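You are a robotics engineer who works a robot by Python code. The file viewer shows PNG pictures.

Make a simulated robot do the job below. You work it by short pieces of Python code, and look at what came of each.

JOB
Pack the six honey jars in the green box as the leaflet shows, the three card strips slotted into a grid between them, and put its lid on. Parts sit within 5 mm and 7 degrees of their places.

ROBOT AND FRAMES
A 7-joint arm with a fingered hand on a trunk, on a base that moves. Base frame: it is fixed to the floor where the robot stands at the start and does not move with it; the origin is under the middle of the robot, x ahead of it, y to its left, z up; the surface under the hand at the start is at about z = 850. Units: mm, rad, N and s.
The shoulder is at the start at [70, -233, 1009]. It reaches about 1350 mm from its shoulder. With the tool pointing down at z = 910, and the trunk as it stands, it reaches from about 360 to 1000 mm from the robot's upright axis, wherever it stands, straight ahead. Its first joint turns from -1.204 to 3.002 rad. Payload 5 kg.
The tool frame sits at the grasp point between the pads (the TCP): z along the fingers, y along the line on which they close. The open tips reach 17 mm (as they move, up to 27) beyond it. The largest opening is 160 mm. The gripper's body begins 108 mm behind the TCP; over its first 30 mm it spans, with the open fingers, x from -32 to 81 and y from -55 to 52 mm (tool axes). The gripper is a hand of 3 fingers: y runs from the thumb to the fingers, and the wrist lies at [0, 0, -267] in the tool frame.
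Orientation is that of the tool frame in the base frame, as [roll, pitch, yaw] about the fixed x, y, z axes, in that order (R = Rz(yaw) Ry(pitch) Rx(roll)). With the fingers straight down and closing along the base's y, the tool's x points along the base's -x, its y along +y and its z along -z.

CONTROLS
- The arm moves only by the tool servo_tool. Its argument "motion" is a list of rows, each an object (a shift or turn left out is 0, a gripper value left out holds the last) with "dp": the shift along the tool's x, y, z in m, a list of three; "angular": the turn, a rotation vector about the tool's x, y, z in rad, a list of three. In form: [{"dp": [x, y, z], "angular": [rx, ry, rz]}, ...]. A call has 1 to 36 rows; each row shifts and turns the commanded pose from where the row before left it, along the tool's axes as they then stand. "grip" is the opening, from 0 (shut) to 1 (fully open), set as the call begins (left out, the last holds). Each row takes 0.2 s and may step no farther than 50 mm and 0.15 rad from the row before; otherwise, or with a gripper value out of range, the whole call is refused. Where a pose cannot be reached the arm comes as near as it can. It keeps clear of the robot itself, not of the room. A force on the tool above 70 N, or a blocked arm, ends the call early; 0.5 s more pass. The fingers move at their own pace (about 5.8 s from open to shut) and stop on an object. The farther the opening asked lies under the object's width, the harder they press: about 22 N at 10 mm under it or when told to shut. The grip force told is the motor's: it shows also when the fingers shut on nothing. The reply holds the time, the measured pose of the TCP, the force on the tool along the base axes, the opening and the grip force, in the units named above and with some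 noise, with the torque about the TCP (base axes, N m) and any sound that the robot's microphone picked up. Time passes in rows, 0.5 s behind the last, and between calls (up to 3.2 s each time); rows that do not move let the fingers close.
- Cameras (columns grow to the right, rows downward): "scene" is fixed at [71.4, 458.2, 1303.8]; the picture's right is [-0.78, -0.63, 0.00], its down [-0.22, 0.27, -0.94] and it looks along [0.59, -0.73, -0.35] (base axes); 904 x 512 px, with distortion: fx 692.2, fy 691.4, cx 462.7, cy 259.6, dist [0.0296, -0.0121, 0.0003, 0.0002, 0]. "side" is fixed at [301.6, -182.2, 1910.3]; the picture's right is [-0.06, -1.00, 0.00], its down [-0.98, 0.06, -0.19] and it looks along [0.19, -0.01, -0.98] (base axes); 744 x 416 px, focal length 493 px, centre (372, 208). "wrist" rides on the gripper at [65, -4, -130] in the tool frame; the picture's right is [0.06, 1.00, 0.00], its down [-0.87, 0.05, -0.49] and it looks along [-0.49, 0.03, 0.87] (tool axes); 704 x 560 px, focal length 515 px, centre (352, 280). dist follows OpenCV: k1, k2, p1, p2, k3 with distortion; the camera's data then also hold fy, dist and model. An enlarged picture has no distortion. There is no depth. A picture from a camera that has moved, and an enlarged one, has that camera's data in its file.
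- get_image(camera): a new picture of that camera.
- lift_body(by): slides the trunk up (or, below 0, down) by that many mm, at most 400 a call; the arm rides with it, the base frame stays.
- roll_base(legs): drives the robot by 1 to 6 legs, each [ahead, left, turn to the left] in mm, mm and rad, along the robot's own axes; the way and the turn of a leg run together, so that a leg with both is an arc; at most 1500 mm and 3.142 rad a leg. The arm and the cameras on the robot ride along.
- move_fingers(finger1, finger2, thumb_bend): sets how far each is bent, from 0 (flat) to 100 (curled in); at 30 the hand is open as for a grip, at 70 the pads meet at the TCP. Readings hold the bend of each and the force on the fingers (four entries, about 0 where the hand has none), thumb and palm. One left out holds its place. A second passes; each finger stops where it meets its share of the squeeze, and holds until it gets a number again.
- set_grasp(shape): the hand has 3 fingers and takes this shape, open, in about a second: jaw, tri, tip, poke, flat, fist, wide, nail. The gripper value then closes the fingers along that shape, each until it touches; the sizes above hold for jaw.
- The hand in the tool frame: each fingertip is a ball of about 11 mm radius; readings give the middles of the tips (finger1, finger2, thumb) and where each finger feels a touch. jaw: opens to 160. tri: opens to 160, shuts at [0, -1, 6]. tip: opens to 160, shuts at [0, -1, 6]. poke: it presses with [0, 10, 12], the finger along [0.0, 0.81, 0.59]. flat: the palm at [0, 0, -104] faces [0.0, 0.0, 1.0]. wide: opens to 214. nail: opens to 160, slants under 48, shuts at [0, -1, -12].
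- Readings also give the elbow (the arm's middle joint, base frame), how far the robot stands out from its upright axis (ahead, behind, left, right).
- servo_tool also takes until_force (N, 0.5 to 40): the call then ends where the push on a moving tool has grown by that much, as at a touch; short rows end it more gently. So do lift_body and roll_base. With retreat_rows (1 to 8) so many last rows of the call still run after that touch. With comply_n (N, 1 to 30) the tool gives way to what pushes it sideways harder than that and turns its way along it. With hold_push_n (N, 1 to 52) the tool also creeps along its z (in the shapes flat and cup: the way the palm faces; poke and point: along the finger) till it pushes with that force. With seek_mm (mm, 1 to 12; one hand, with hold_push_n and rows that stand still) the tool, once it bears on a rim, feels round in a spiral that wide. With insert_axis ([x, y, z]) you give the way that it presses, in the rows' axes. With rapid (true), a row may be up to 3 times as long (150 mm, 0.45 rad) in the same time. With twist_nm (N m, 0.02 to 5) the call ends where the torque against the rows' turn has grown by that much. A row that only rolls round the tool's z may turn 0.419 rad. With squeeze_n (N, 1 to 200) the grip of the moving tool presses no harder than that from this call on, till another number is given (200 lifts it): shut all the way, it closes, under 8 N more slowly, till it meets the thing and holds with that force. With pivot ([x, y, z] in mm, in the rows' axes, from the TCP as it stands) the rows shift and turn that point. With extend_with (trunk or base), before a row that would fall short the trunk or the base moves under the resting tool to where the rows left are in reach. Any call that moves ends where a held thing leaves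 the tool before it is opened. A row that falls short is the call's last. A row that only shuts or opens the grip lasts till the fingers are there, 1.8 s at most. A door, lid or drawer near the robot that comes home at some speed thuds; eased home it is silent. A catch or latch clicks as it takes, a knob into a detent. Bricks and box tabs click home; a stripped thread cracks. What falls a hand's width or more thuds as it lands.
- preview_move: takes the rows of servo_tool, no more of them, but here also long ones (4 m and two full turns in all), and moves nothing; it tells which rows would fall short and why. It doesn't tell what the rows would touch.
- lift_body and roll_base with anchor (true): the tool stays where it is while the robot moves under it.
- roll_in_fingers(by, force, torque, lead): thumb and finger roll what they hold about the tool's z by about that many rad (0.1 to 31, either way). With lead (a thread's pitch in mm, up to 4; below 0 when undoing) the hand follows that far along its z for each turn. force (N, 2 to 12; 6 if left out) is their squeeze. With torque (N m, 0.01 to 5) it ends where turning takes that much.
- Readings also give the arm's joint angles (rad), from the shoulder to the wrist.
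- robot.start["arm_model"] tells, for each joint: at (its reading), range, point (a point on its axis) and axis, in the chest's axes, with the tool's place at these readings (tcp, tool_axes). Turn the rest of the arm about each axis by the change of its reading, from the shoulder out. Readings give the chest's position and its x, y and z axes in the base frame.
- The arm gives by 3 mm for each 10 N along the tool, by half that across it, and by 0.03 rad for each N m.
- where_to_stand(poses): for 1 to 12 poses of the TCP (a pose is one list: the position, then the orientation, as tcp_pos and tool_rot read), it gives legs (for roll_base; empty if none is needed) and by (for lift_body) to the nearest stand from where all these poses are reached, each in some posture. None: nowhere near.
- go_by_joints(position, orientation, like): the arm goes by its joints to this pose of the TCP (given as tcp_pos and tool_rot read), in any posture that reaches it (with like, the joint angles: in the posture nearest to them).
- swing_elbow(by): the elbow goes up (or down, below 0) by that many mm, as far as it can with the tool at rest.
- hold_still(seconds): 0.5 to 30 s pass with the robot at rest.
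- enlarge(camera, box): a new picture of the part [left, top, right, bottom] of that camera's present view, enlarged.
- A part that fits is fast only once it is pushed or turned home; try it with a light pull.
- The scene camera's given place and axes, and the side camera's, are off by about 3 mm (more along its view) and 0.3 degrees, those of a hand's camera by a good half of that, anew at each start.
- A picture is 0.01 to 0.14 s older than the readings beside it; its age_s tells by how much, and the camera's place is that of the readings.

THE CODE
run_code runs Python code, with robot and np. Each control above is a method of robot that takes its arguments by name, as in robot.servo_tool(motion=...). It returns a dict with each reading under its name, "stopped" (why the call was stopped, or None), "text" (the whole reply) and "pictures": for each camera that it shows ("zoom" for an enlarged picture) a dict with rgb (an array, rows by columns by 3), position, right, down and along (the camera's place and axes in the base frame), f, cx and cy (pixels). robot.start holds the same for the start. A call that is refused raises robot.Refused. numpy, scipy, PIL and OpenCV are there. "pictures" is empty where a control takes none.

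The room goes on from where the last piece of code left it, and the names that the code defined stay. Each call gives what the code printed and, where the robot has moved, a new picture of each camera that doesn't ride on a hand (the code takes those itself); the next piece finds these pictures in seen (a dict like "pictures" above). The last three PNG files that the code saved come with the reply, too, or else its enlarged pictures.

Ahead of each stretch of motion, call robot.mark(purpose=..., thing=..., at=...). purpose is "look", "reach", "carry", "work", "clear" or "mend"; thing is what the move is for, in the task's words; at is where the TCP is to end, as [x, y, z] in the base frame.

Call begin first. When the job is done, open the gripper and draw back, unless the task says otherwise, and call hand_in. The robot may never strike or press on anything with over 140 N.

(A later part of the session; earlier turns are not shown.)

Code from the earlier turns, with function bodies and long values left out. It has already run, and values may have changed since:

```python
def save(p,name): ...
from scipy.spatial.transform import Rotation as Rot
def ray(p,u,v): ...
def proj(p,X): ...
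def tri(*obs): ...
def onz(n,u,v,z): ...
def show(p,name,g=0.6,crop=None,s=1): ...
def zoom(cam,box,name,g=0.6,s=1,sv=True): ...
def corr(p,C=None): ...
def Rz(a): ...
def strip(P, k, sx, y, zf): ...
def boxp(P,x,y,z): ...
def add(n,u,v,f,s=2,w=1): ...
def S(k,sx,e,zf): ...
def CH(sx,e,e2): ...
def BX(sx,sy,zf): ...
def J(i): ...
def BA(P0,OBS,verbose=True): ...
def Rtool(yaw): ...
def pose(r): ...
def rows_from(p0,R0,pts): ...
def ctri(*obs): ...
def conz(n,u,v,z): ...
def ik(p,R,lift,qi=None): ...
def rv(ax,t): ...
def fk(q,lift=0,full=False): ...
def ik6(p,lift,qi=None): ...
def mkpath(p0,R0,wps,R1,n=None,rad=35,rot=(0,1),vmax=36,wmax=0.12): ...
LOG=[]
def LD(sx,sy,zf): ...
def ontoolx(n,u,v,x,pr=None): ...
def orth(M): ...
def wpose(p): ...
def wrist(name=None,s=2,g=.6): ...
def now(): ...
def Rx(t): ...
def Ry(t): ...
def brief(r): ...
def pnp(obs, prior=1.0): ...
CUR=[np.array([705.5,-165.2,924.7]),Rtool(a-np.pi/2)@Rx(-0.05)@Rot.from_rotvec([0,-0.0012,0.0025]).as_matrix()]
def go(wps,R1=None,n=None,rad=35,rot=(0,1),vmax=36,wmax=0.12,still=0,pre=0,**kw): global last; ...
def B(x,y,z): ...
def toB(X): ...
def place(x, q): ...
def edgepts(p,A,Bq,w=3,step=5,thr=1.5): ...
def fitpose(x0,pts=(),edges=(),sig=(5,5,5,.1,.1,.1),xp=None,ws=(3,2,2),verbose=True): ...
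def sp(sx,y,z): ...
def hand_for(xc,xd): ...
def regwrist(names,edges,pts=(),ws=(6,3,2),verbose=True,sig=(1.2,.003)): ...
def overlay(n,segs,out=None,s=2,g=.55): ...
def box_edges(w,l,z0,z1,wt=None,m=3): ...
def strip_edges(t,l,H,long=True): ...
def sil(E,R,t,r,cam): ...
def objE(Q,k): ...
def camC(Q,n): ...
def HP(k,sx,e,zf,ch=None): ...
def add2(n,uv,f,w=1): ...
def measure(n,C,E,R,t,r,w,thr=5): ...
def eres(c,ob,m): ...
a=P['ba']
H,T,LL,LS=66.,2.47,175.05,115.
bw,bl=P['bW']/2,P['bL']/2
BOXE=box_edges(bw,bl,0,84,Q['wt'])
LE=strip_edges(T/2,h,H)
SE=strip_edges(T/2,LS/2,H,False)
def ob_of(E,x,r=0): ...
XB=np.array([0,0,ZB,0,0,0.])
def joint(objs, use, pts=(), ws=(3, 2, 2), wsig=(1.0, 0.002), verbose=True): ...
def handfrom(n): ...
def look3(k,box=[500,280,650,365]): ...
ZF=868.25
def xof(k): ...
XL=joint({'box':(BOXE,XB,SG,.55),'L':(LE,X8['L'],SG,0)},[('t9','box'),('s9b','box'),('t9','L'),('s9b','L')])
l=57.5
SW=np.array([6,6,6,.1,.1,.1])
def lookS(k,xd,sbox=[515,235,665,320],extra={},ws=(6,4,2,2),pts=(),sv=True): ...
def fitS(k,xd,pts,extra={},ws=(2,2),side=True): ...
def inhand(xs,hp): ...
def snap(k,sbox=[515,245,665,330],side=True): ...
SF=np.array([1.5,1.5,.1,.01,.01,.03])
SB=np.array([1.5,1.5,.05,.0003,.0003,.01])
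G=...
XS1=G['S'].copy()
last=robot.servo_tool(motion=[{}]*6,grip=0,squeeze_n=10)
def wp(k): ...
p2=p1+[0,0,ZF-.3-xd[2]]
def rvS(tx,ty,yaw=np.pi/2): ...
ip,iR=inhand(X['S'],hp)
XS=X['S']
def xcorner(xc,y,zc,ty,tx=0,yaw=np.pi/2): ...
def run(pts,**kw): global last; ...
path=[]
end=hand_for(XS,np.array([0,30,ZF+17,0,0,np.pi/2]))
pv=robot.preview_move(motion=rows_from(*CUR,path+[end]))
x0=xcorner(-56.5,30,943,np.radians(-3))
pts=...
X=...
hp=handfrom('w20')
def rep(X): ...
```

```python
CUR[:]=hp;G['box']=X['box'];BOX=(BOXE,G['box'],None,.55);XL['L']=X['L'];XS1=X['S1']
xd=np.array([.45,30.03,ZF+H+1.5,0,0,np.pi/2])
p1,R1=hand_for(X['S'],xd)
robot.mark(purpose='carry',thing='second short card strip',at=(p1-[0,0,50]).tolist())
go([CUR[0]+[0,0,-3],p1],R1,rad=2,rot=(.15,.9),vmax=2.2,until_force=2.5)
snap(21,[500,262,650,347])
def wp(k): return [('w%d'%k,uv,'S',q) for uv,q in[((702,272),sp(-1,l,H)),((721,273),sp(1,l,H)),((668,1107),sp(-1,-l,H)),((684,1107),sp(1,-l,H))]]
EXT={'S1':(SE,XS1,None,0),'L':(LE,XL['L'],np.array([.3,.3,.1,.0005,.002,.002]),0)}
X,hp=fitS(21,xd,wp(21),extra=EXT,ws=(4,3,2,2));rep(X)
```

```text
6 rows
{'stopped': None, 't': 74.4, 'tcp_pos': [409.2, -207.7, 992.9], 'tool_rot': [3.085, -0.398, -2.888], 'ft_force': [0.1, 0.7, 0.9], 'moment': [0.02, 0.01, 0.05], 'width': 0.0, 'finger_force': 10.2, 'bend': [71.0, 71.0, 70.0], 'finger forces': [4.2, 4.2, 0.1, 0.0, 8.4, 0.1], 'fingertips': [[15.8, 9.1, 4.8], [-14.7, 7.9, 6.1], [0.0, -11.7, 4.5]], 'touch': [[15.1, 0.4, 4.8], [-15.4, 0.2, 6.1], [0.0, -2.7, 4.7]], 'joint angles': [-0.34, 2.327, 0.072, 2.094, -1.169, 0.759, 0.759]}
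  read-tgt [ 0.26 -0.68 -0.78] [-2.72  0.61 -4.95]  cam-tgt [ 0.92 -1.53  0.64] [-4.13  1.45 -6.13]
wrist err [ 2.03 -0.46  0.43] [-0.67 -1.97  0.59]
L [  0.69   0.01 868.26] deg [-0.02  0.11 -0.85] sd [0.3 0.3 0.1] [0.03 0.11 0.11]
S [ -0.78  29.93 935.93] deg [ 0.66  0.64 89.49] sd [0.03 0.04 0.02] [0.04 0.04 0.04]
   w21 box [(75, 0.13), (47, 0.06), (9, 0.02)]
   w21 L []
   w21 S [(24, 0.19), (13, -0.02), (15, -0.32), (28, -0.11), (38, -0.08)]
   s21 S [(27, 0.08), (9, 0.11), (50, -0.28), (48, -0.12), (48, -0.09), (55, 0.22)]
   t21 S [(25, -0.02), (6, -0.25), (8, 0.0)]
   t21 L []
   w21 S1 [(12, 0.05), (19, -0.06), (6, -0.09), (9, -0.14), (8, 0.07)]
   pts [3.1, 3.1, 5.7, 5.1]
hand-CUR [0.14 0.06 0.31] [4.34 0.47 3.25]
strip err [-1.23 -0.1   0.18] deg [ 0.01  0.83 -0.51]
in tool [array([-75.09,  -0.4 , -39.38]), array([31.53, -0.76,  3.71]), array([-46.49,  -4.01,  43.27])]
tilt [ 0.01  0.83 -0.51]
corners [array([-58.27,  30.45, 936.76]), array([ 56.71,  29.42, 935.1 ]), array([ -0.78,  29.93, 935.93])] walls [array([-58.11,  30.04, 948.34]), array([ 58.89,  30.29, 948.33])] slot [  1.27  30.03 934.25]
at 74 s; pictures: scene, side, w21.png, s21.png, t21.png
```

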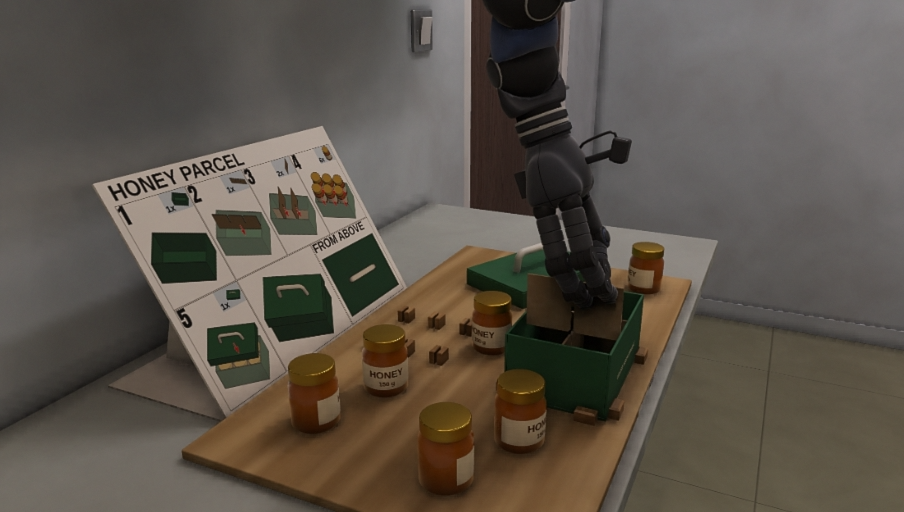

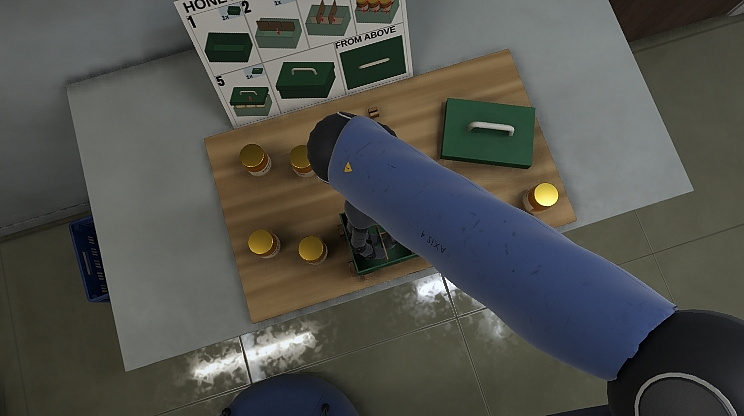

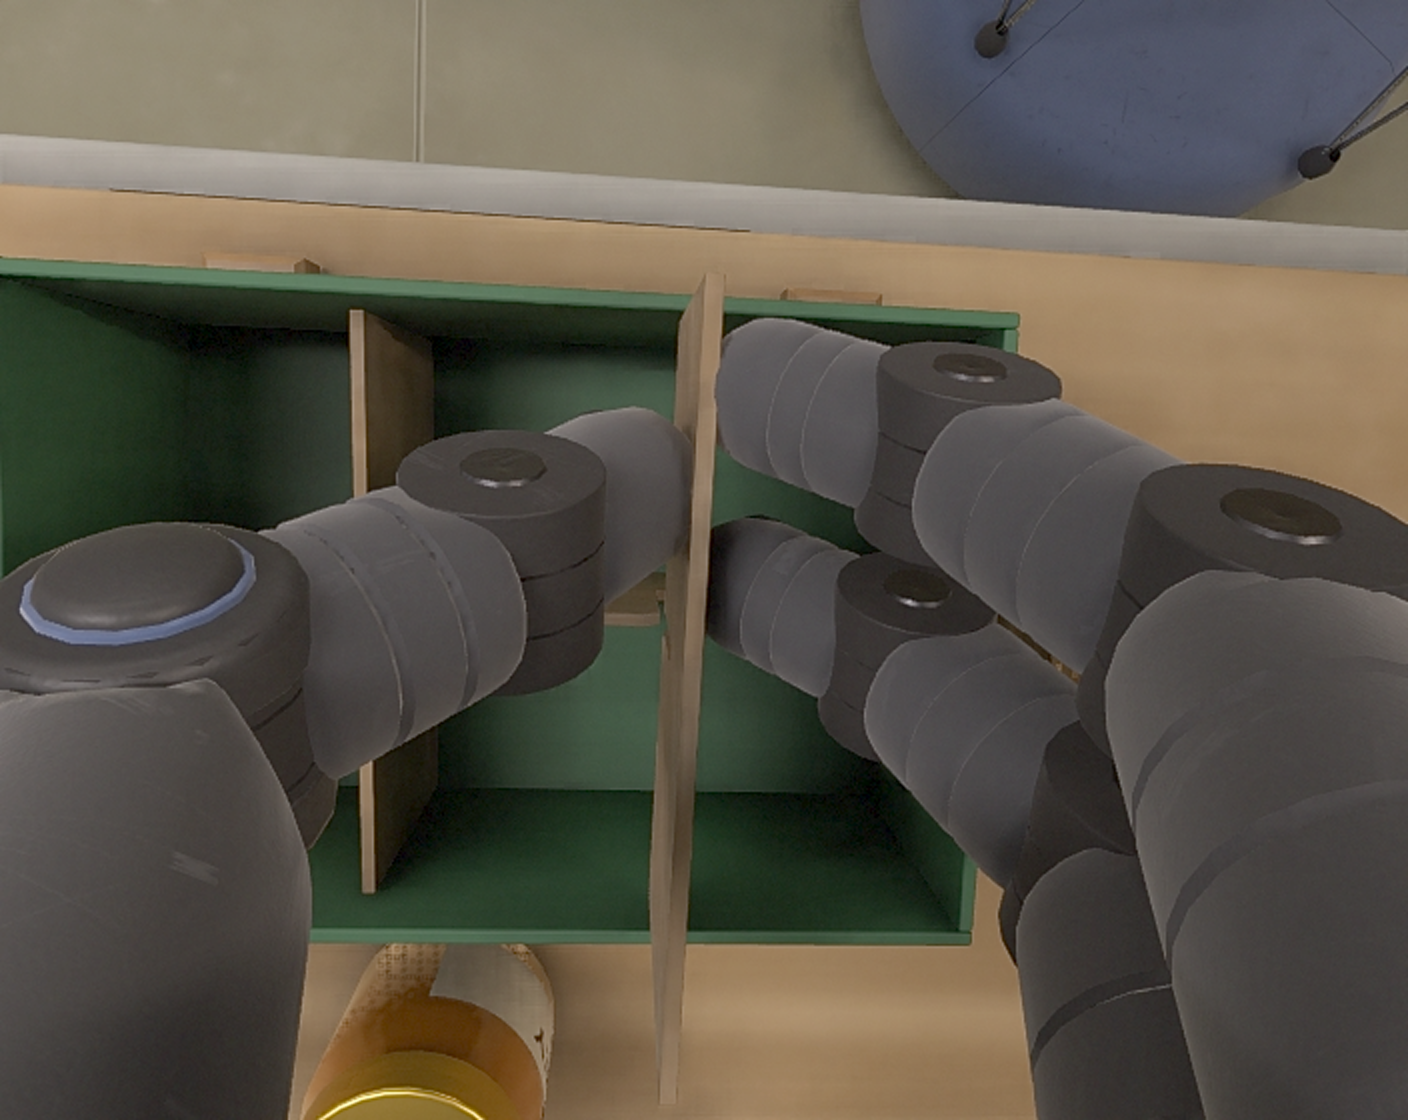

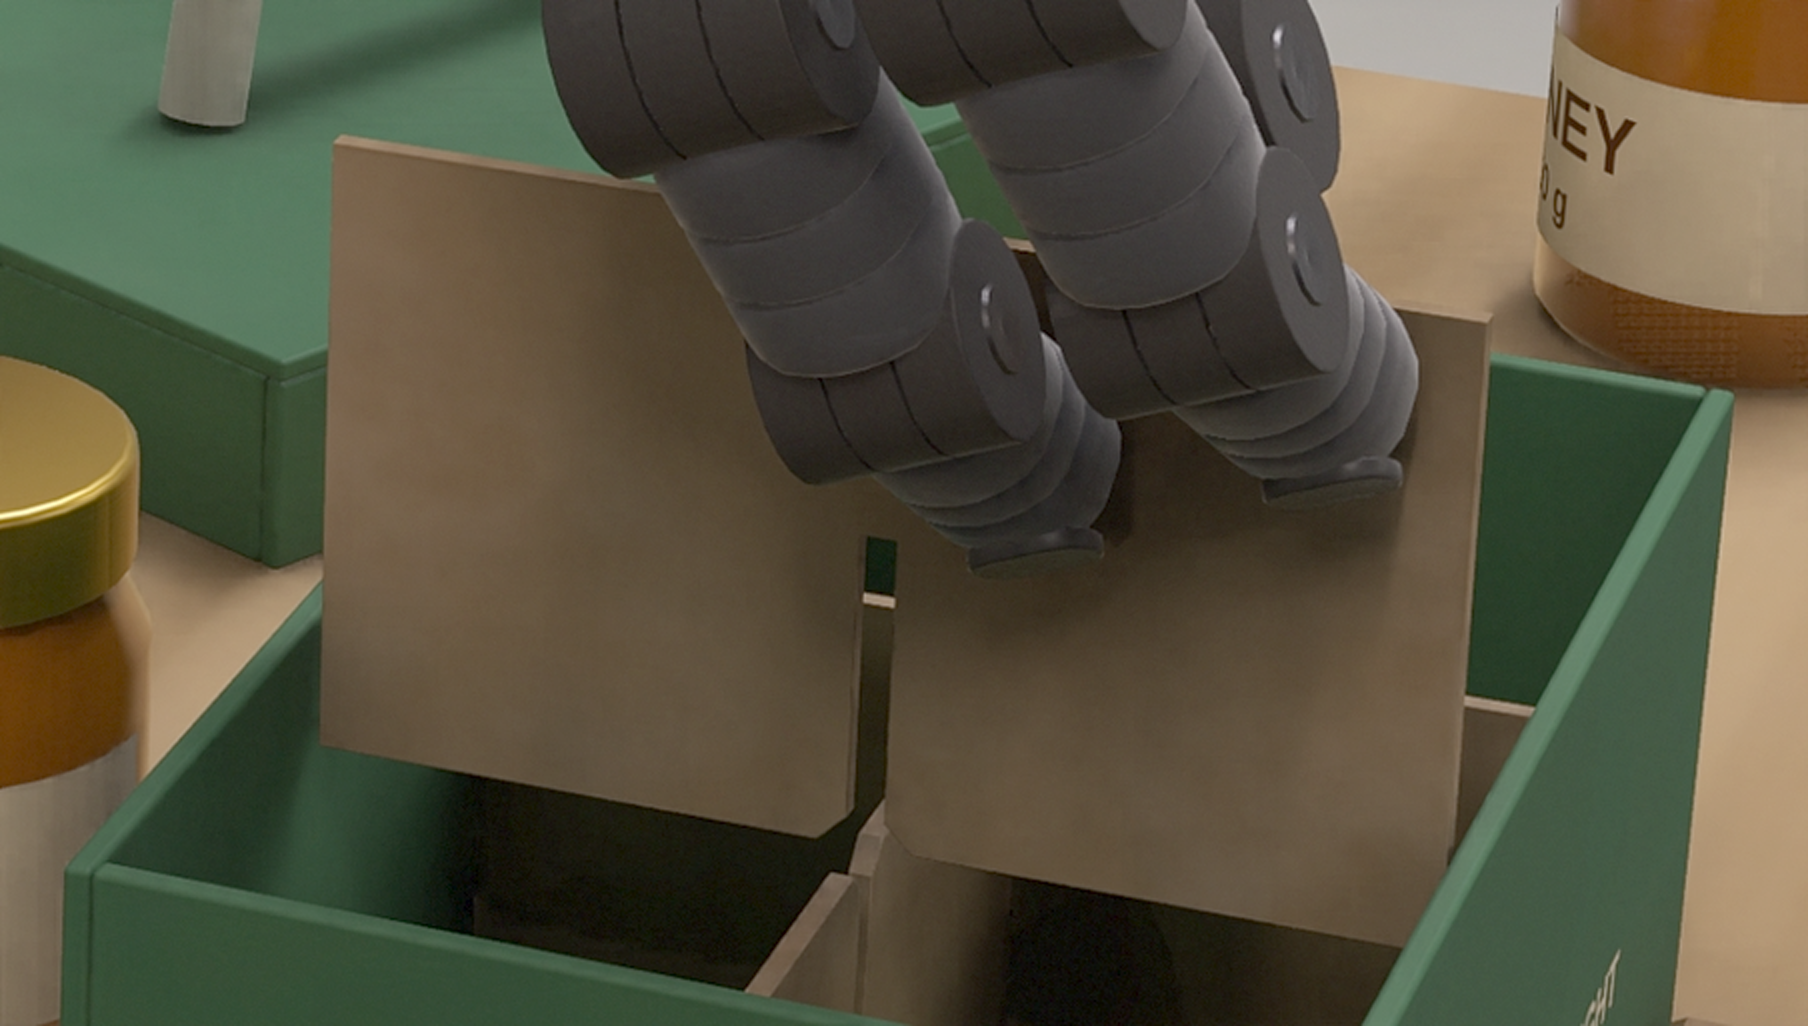

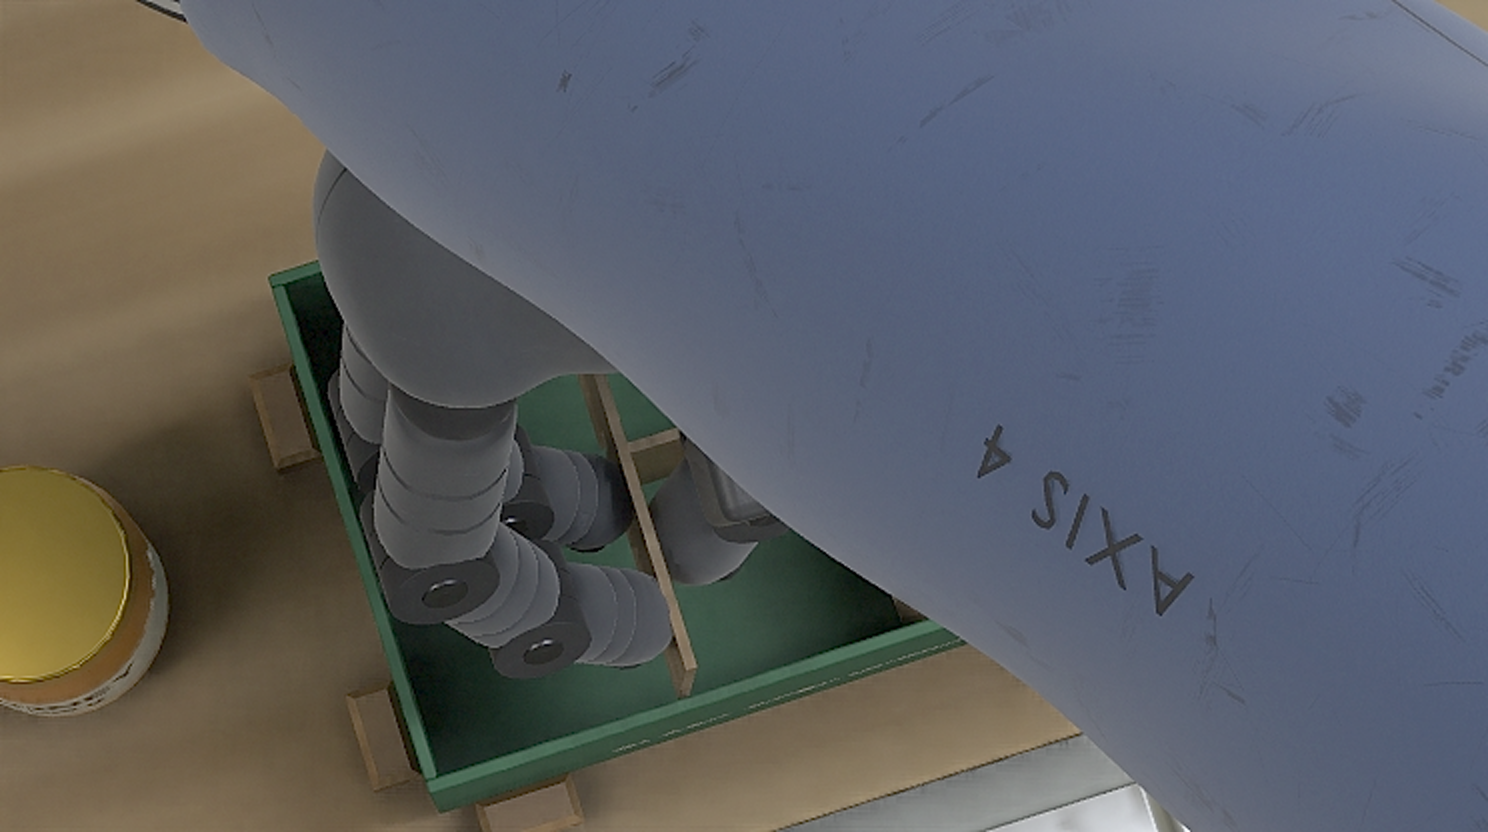

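```python
CUR[:]=hp
xd=np.array([-.1,30.0,ZF+H-6,0,0,np.pi/2])
p1,R1=hand_for(X['S'],xd);p2=p1+[0,0,ZF+16.5-xd[2]]
robot.mark(purpose='carry',thing='second short card strip',at=p2.tolist())
go([p1,p2],R1,rad=2,rot=(0,.16),vmax=3.5,until_force=2.5)
snap(22,[500,280,650,365])
```

```text
19 rows
{'stopped': None, 't': 78.6, 'tcp_pos': [409.8, -206.8, 940.9], 'tool_rot': [3.089, -0.387, -2.889], 'ft_force': [0.4, -0.2, 1.4], 'moment': [0.0, 0.0, 0.0], 'width': 0.0, 'finger_force': 10.4, 'bend': [71.0, 71.0, 70.0], 'finger forces': [3.9, 4.4, 0.0, 0.0, 8.3, 0.0], 'fingertips': [[15.1, 8.9, 6.0], [-14.7, 7.9, 6.1], [-0.7, -11.9, 4.2]], 'touch': [[14.8, 0.9, 5.3], [-15.2, 0.6, 6.2], [0.1, -2.1, 5.4]], 'joint angles': [-0.415, 2.285, 0.08, 2.107, -1.119, 0.667, 0.803]}
  read-tgt [ 0.87  0.32 -1.52] [-0.08  2.84  8.9 ]  cam-tgt [ 2.14 -0.13 -0.94] [-2.09  4.62  8.22]
at 79 s; pictures: scene, side, w22.png, s22.png, t22.png
```

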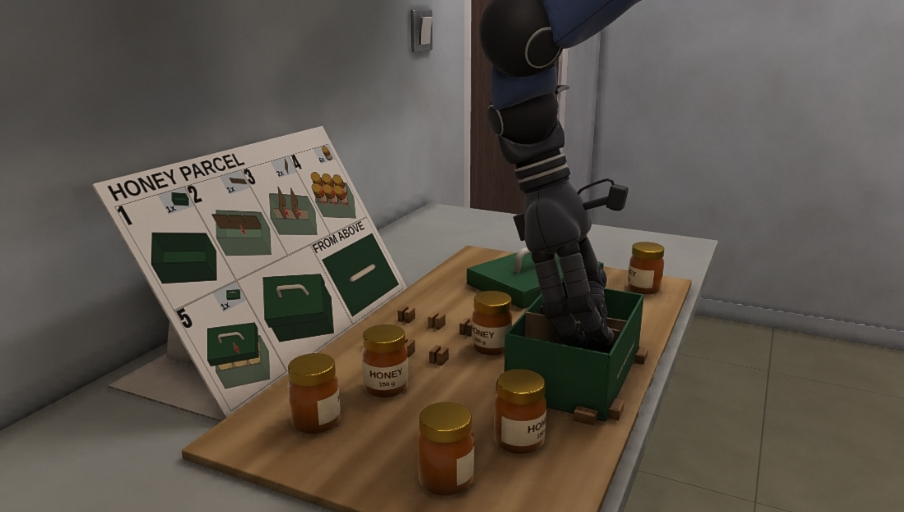

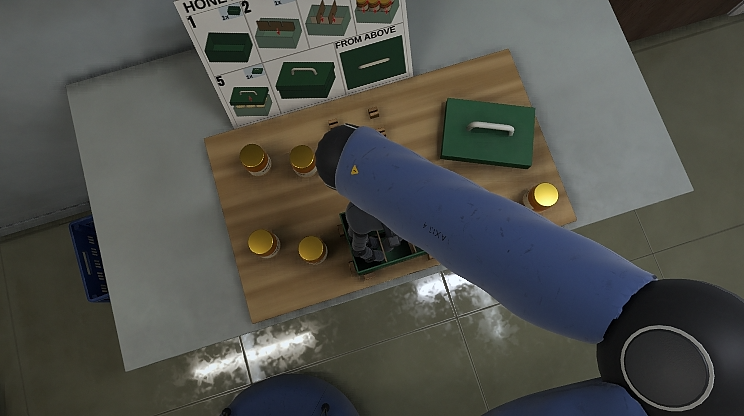

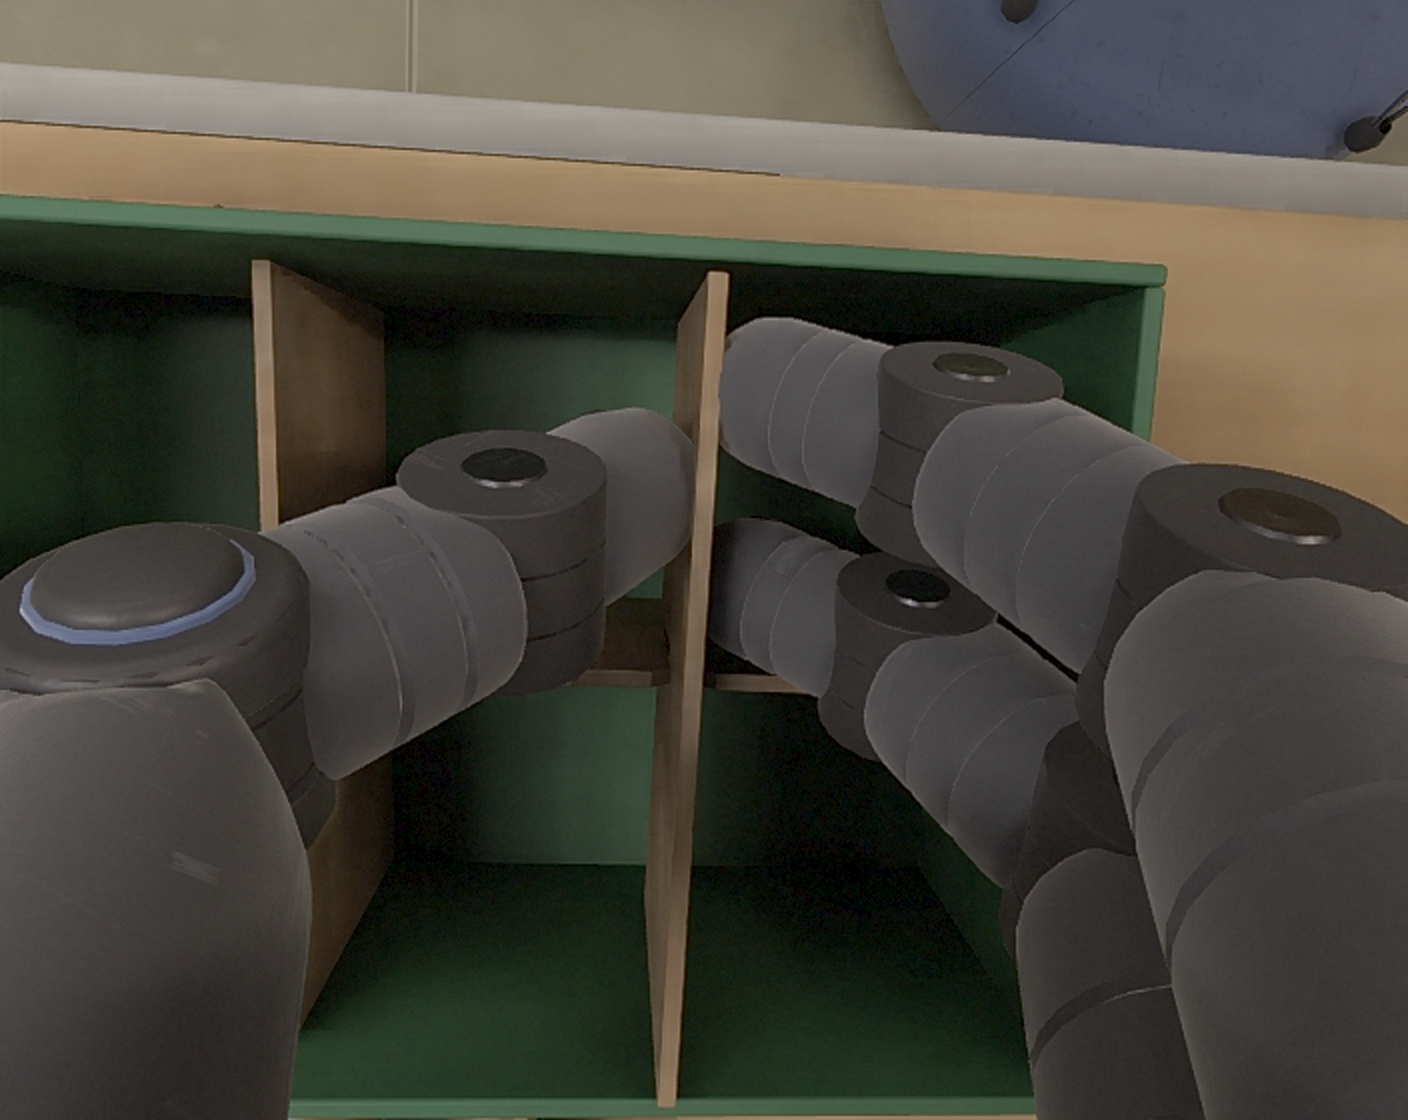

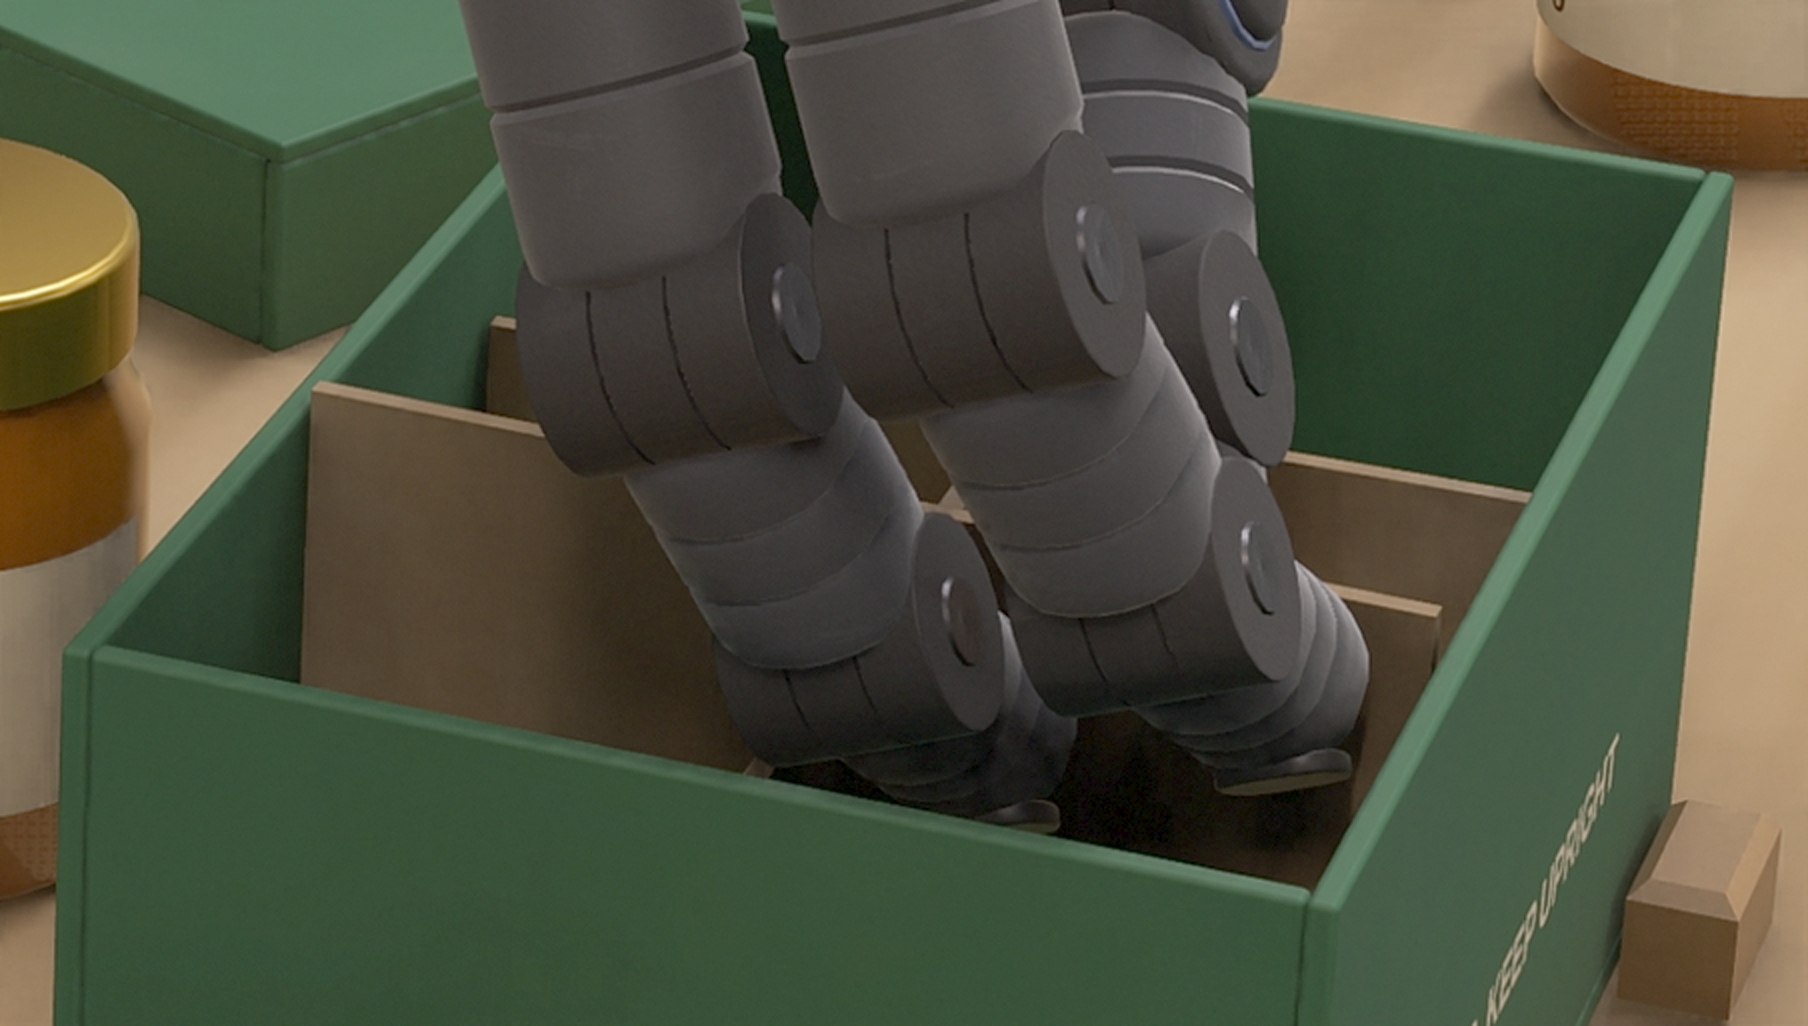

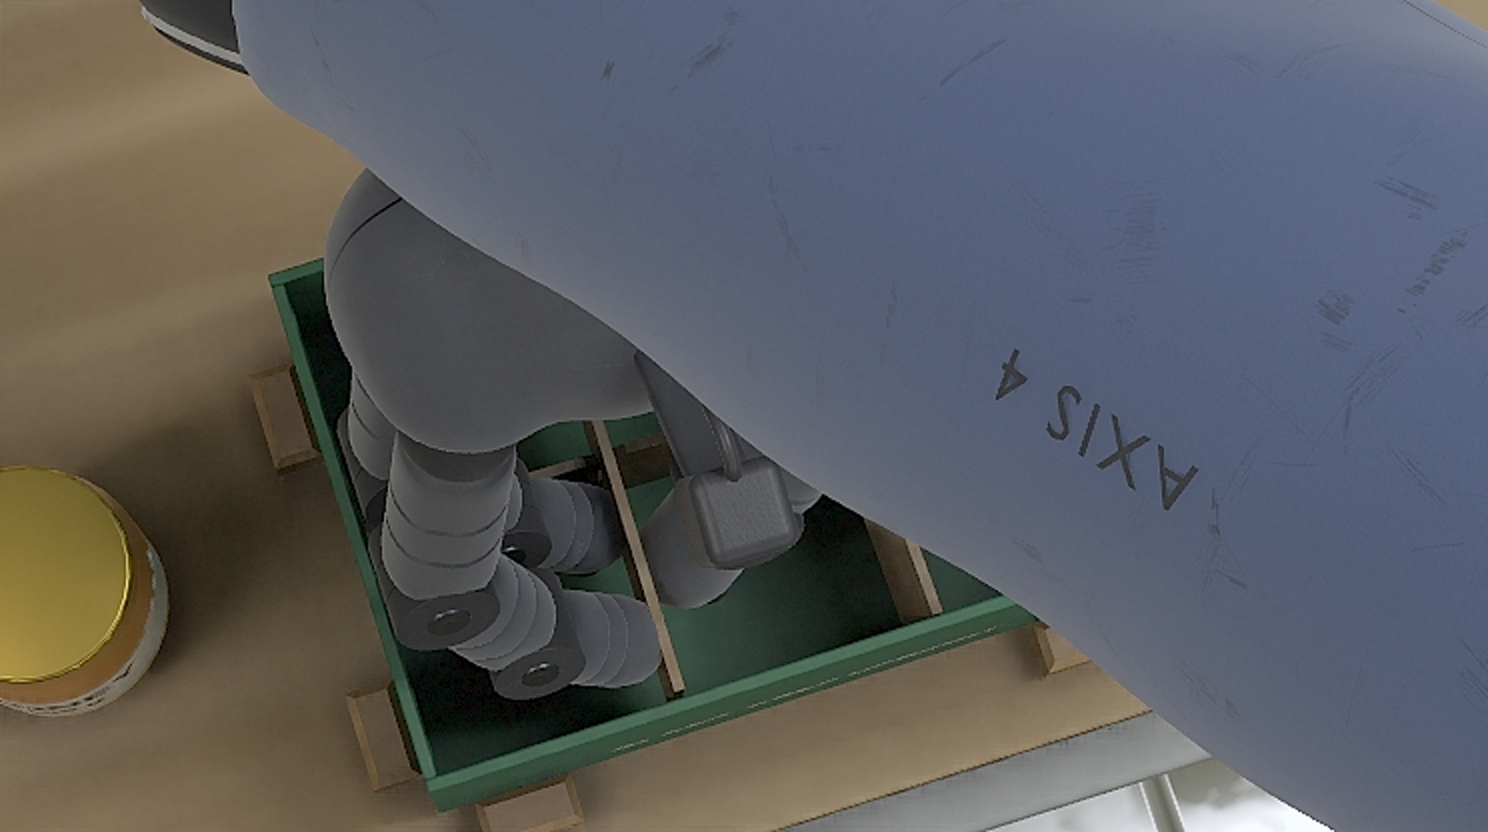

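```python
robot.mark(purpose='clear',thing='second short card strip',at=(CUR[0]+[0,0,50]).tolist())
last=robot.servo_tool(motion=[{}]*2,grip=14/160);brief(last)
snap(23,[500,280,650,365])
```

```text
{'stopped': None, 't': 80.1, 'tcp_pos': [409.9, -206.8, 941.1], 'tool_rot': [3.089, -0.387, -2.889], 'ft_force': [-0.7, -0.8, -0.5], 'mean force': [-0.1, 0.05, -0.13], 'moment': [0.03, -0.01, 0.01], 'width': 13.6, 'finger_force': 0.1, 'bend': [67.0, 67.0, 67.0], 'finger forces': [0.0, 0.0, 0.0, 0.1, 0.0, 0.0], 'fingertips': [[14.8, 17.6, 6.3], [-15.0, 17.2, 6.7], [-0.6, -19.0, 5.0]], 'joint angles': [-0.415, 2.285, 0.08, 2.107, -1.119, 0.667, 0.803]}
at 80 s; pictures: scene, side, w23.png, s23.png, t23.png
```

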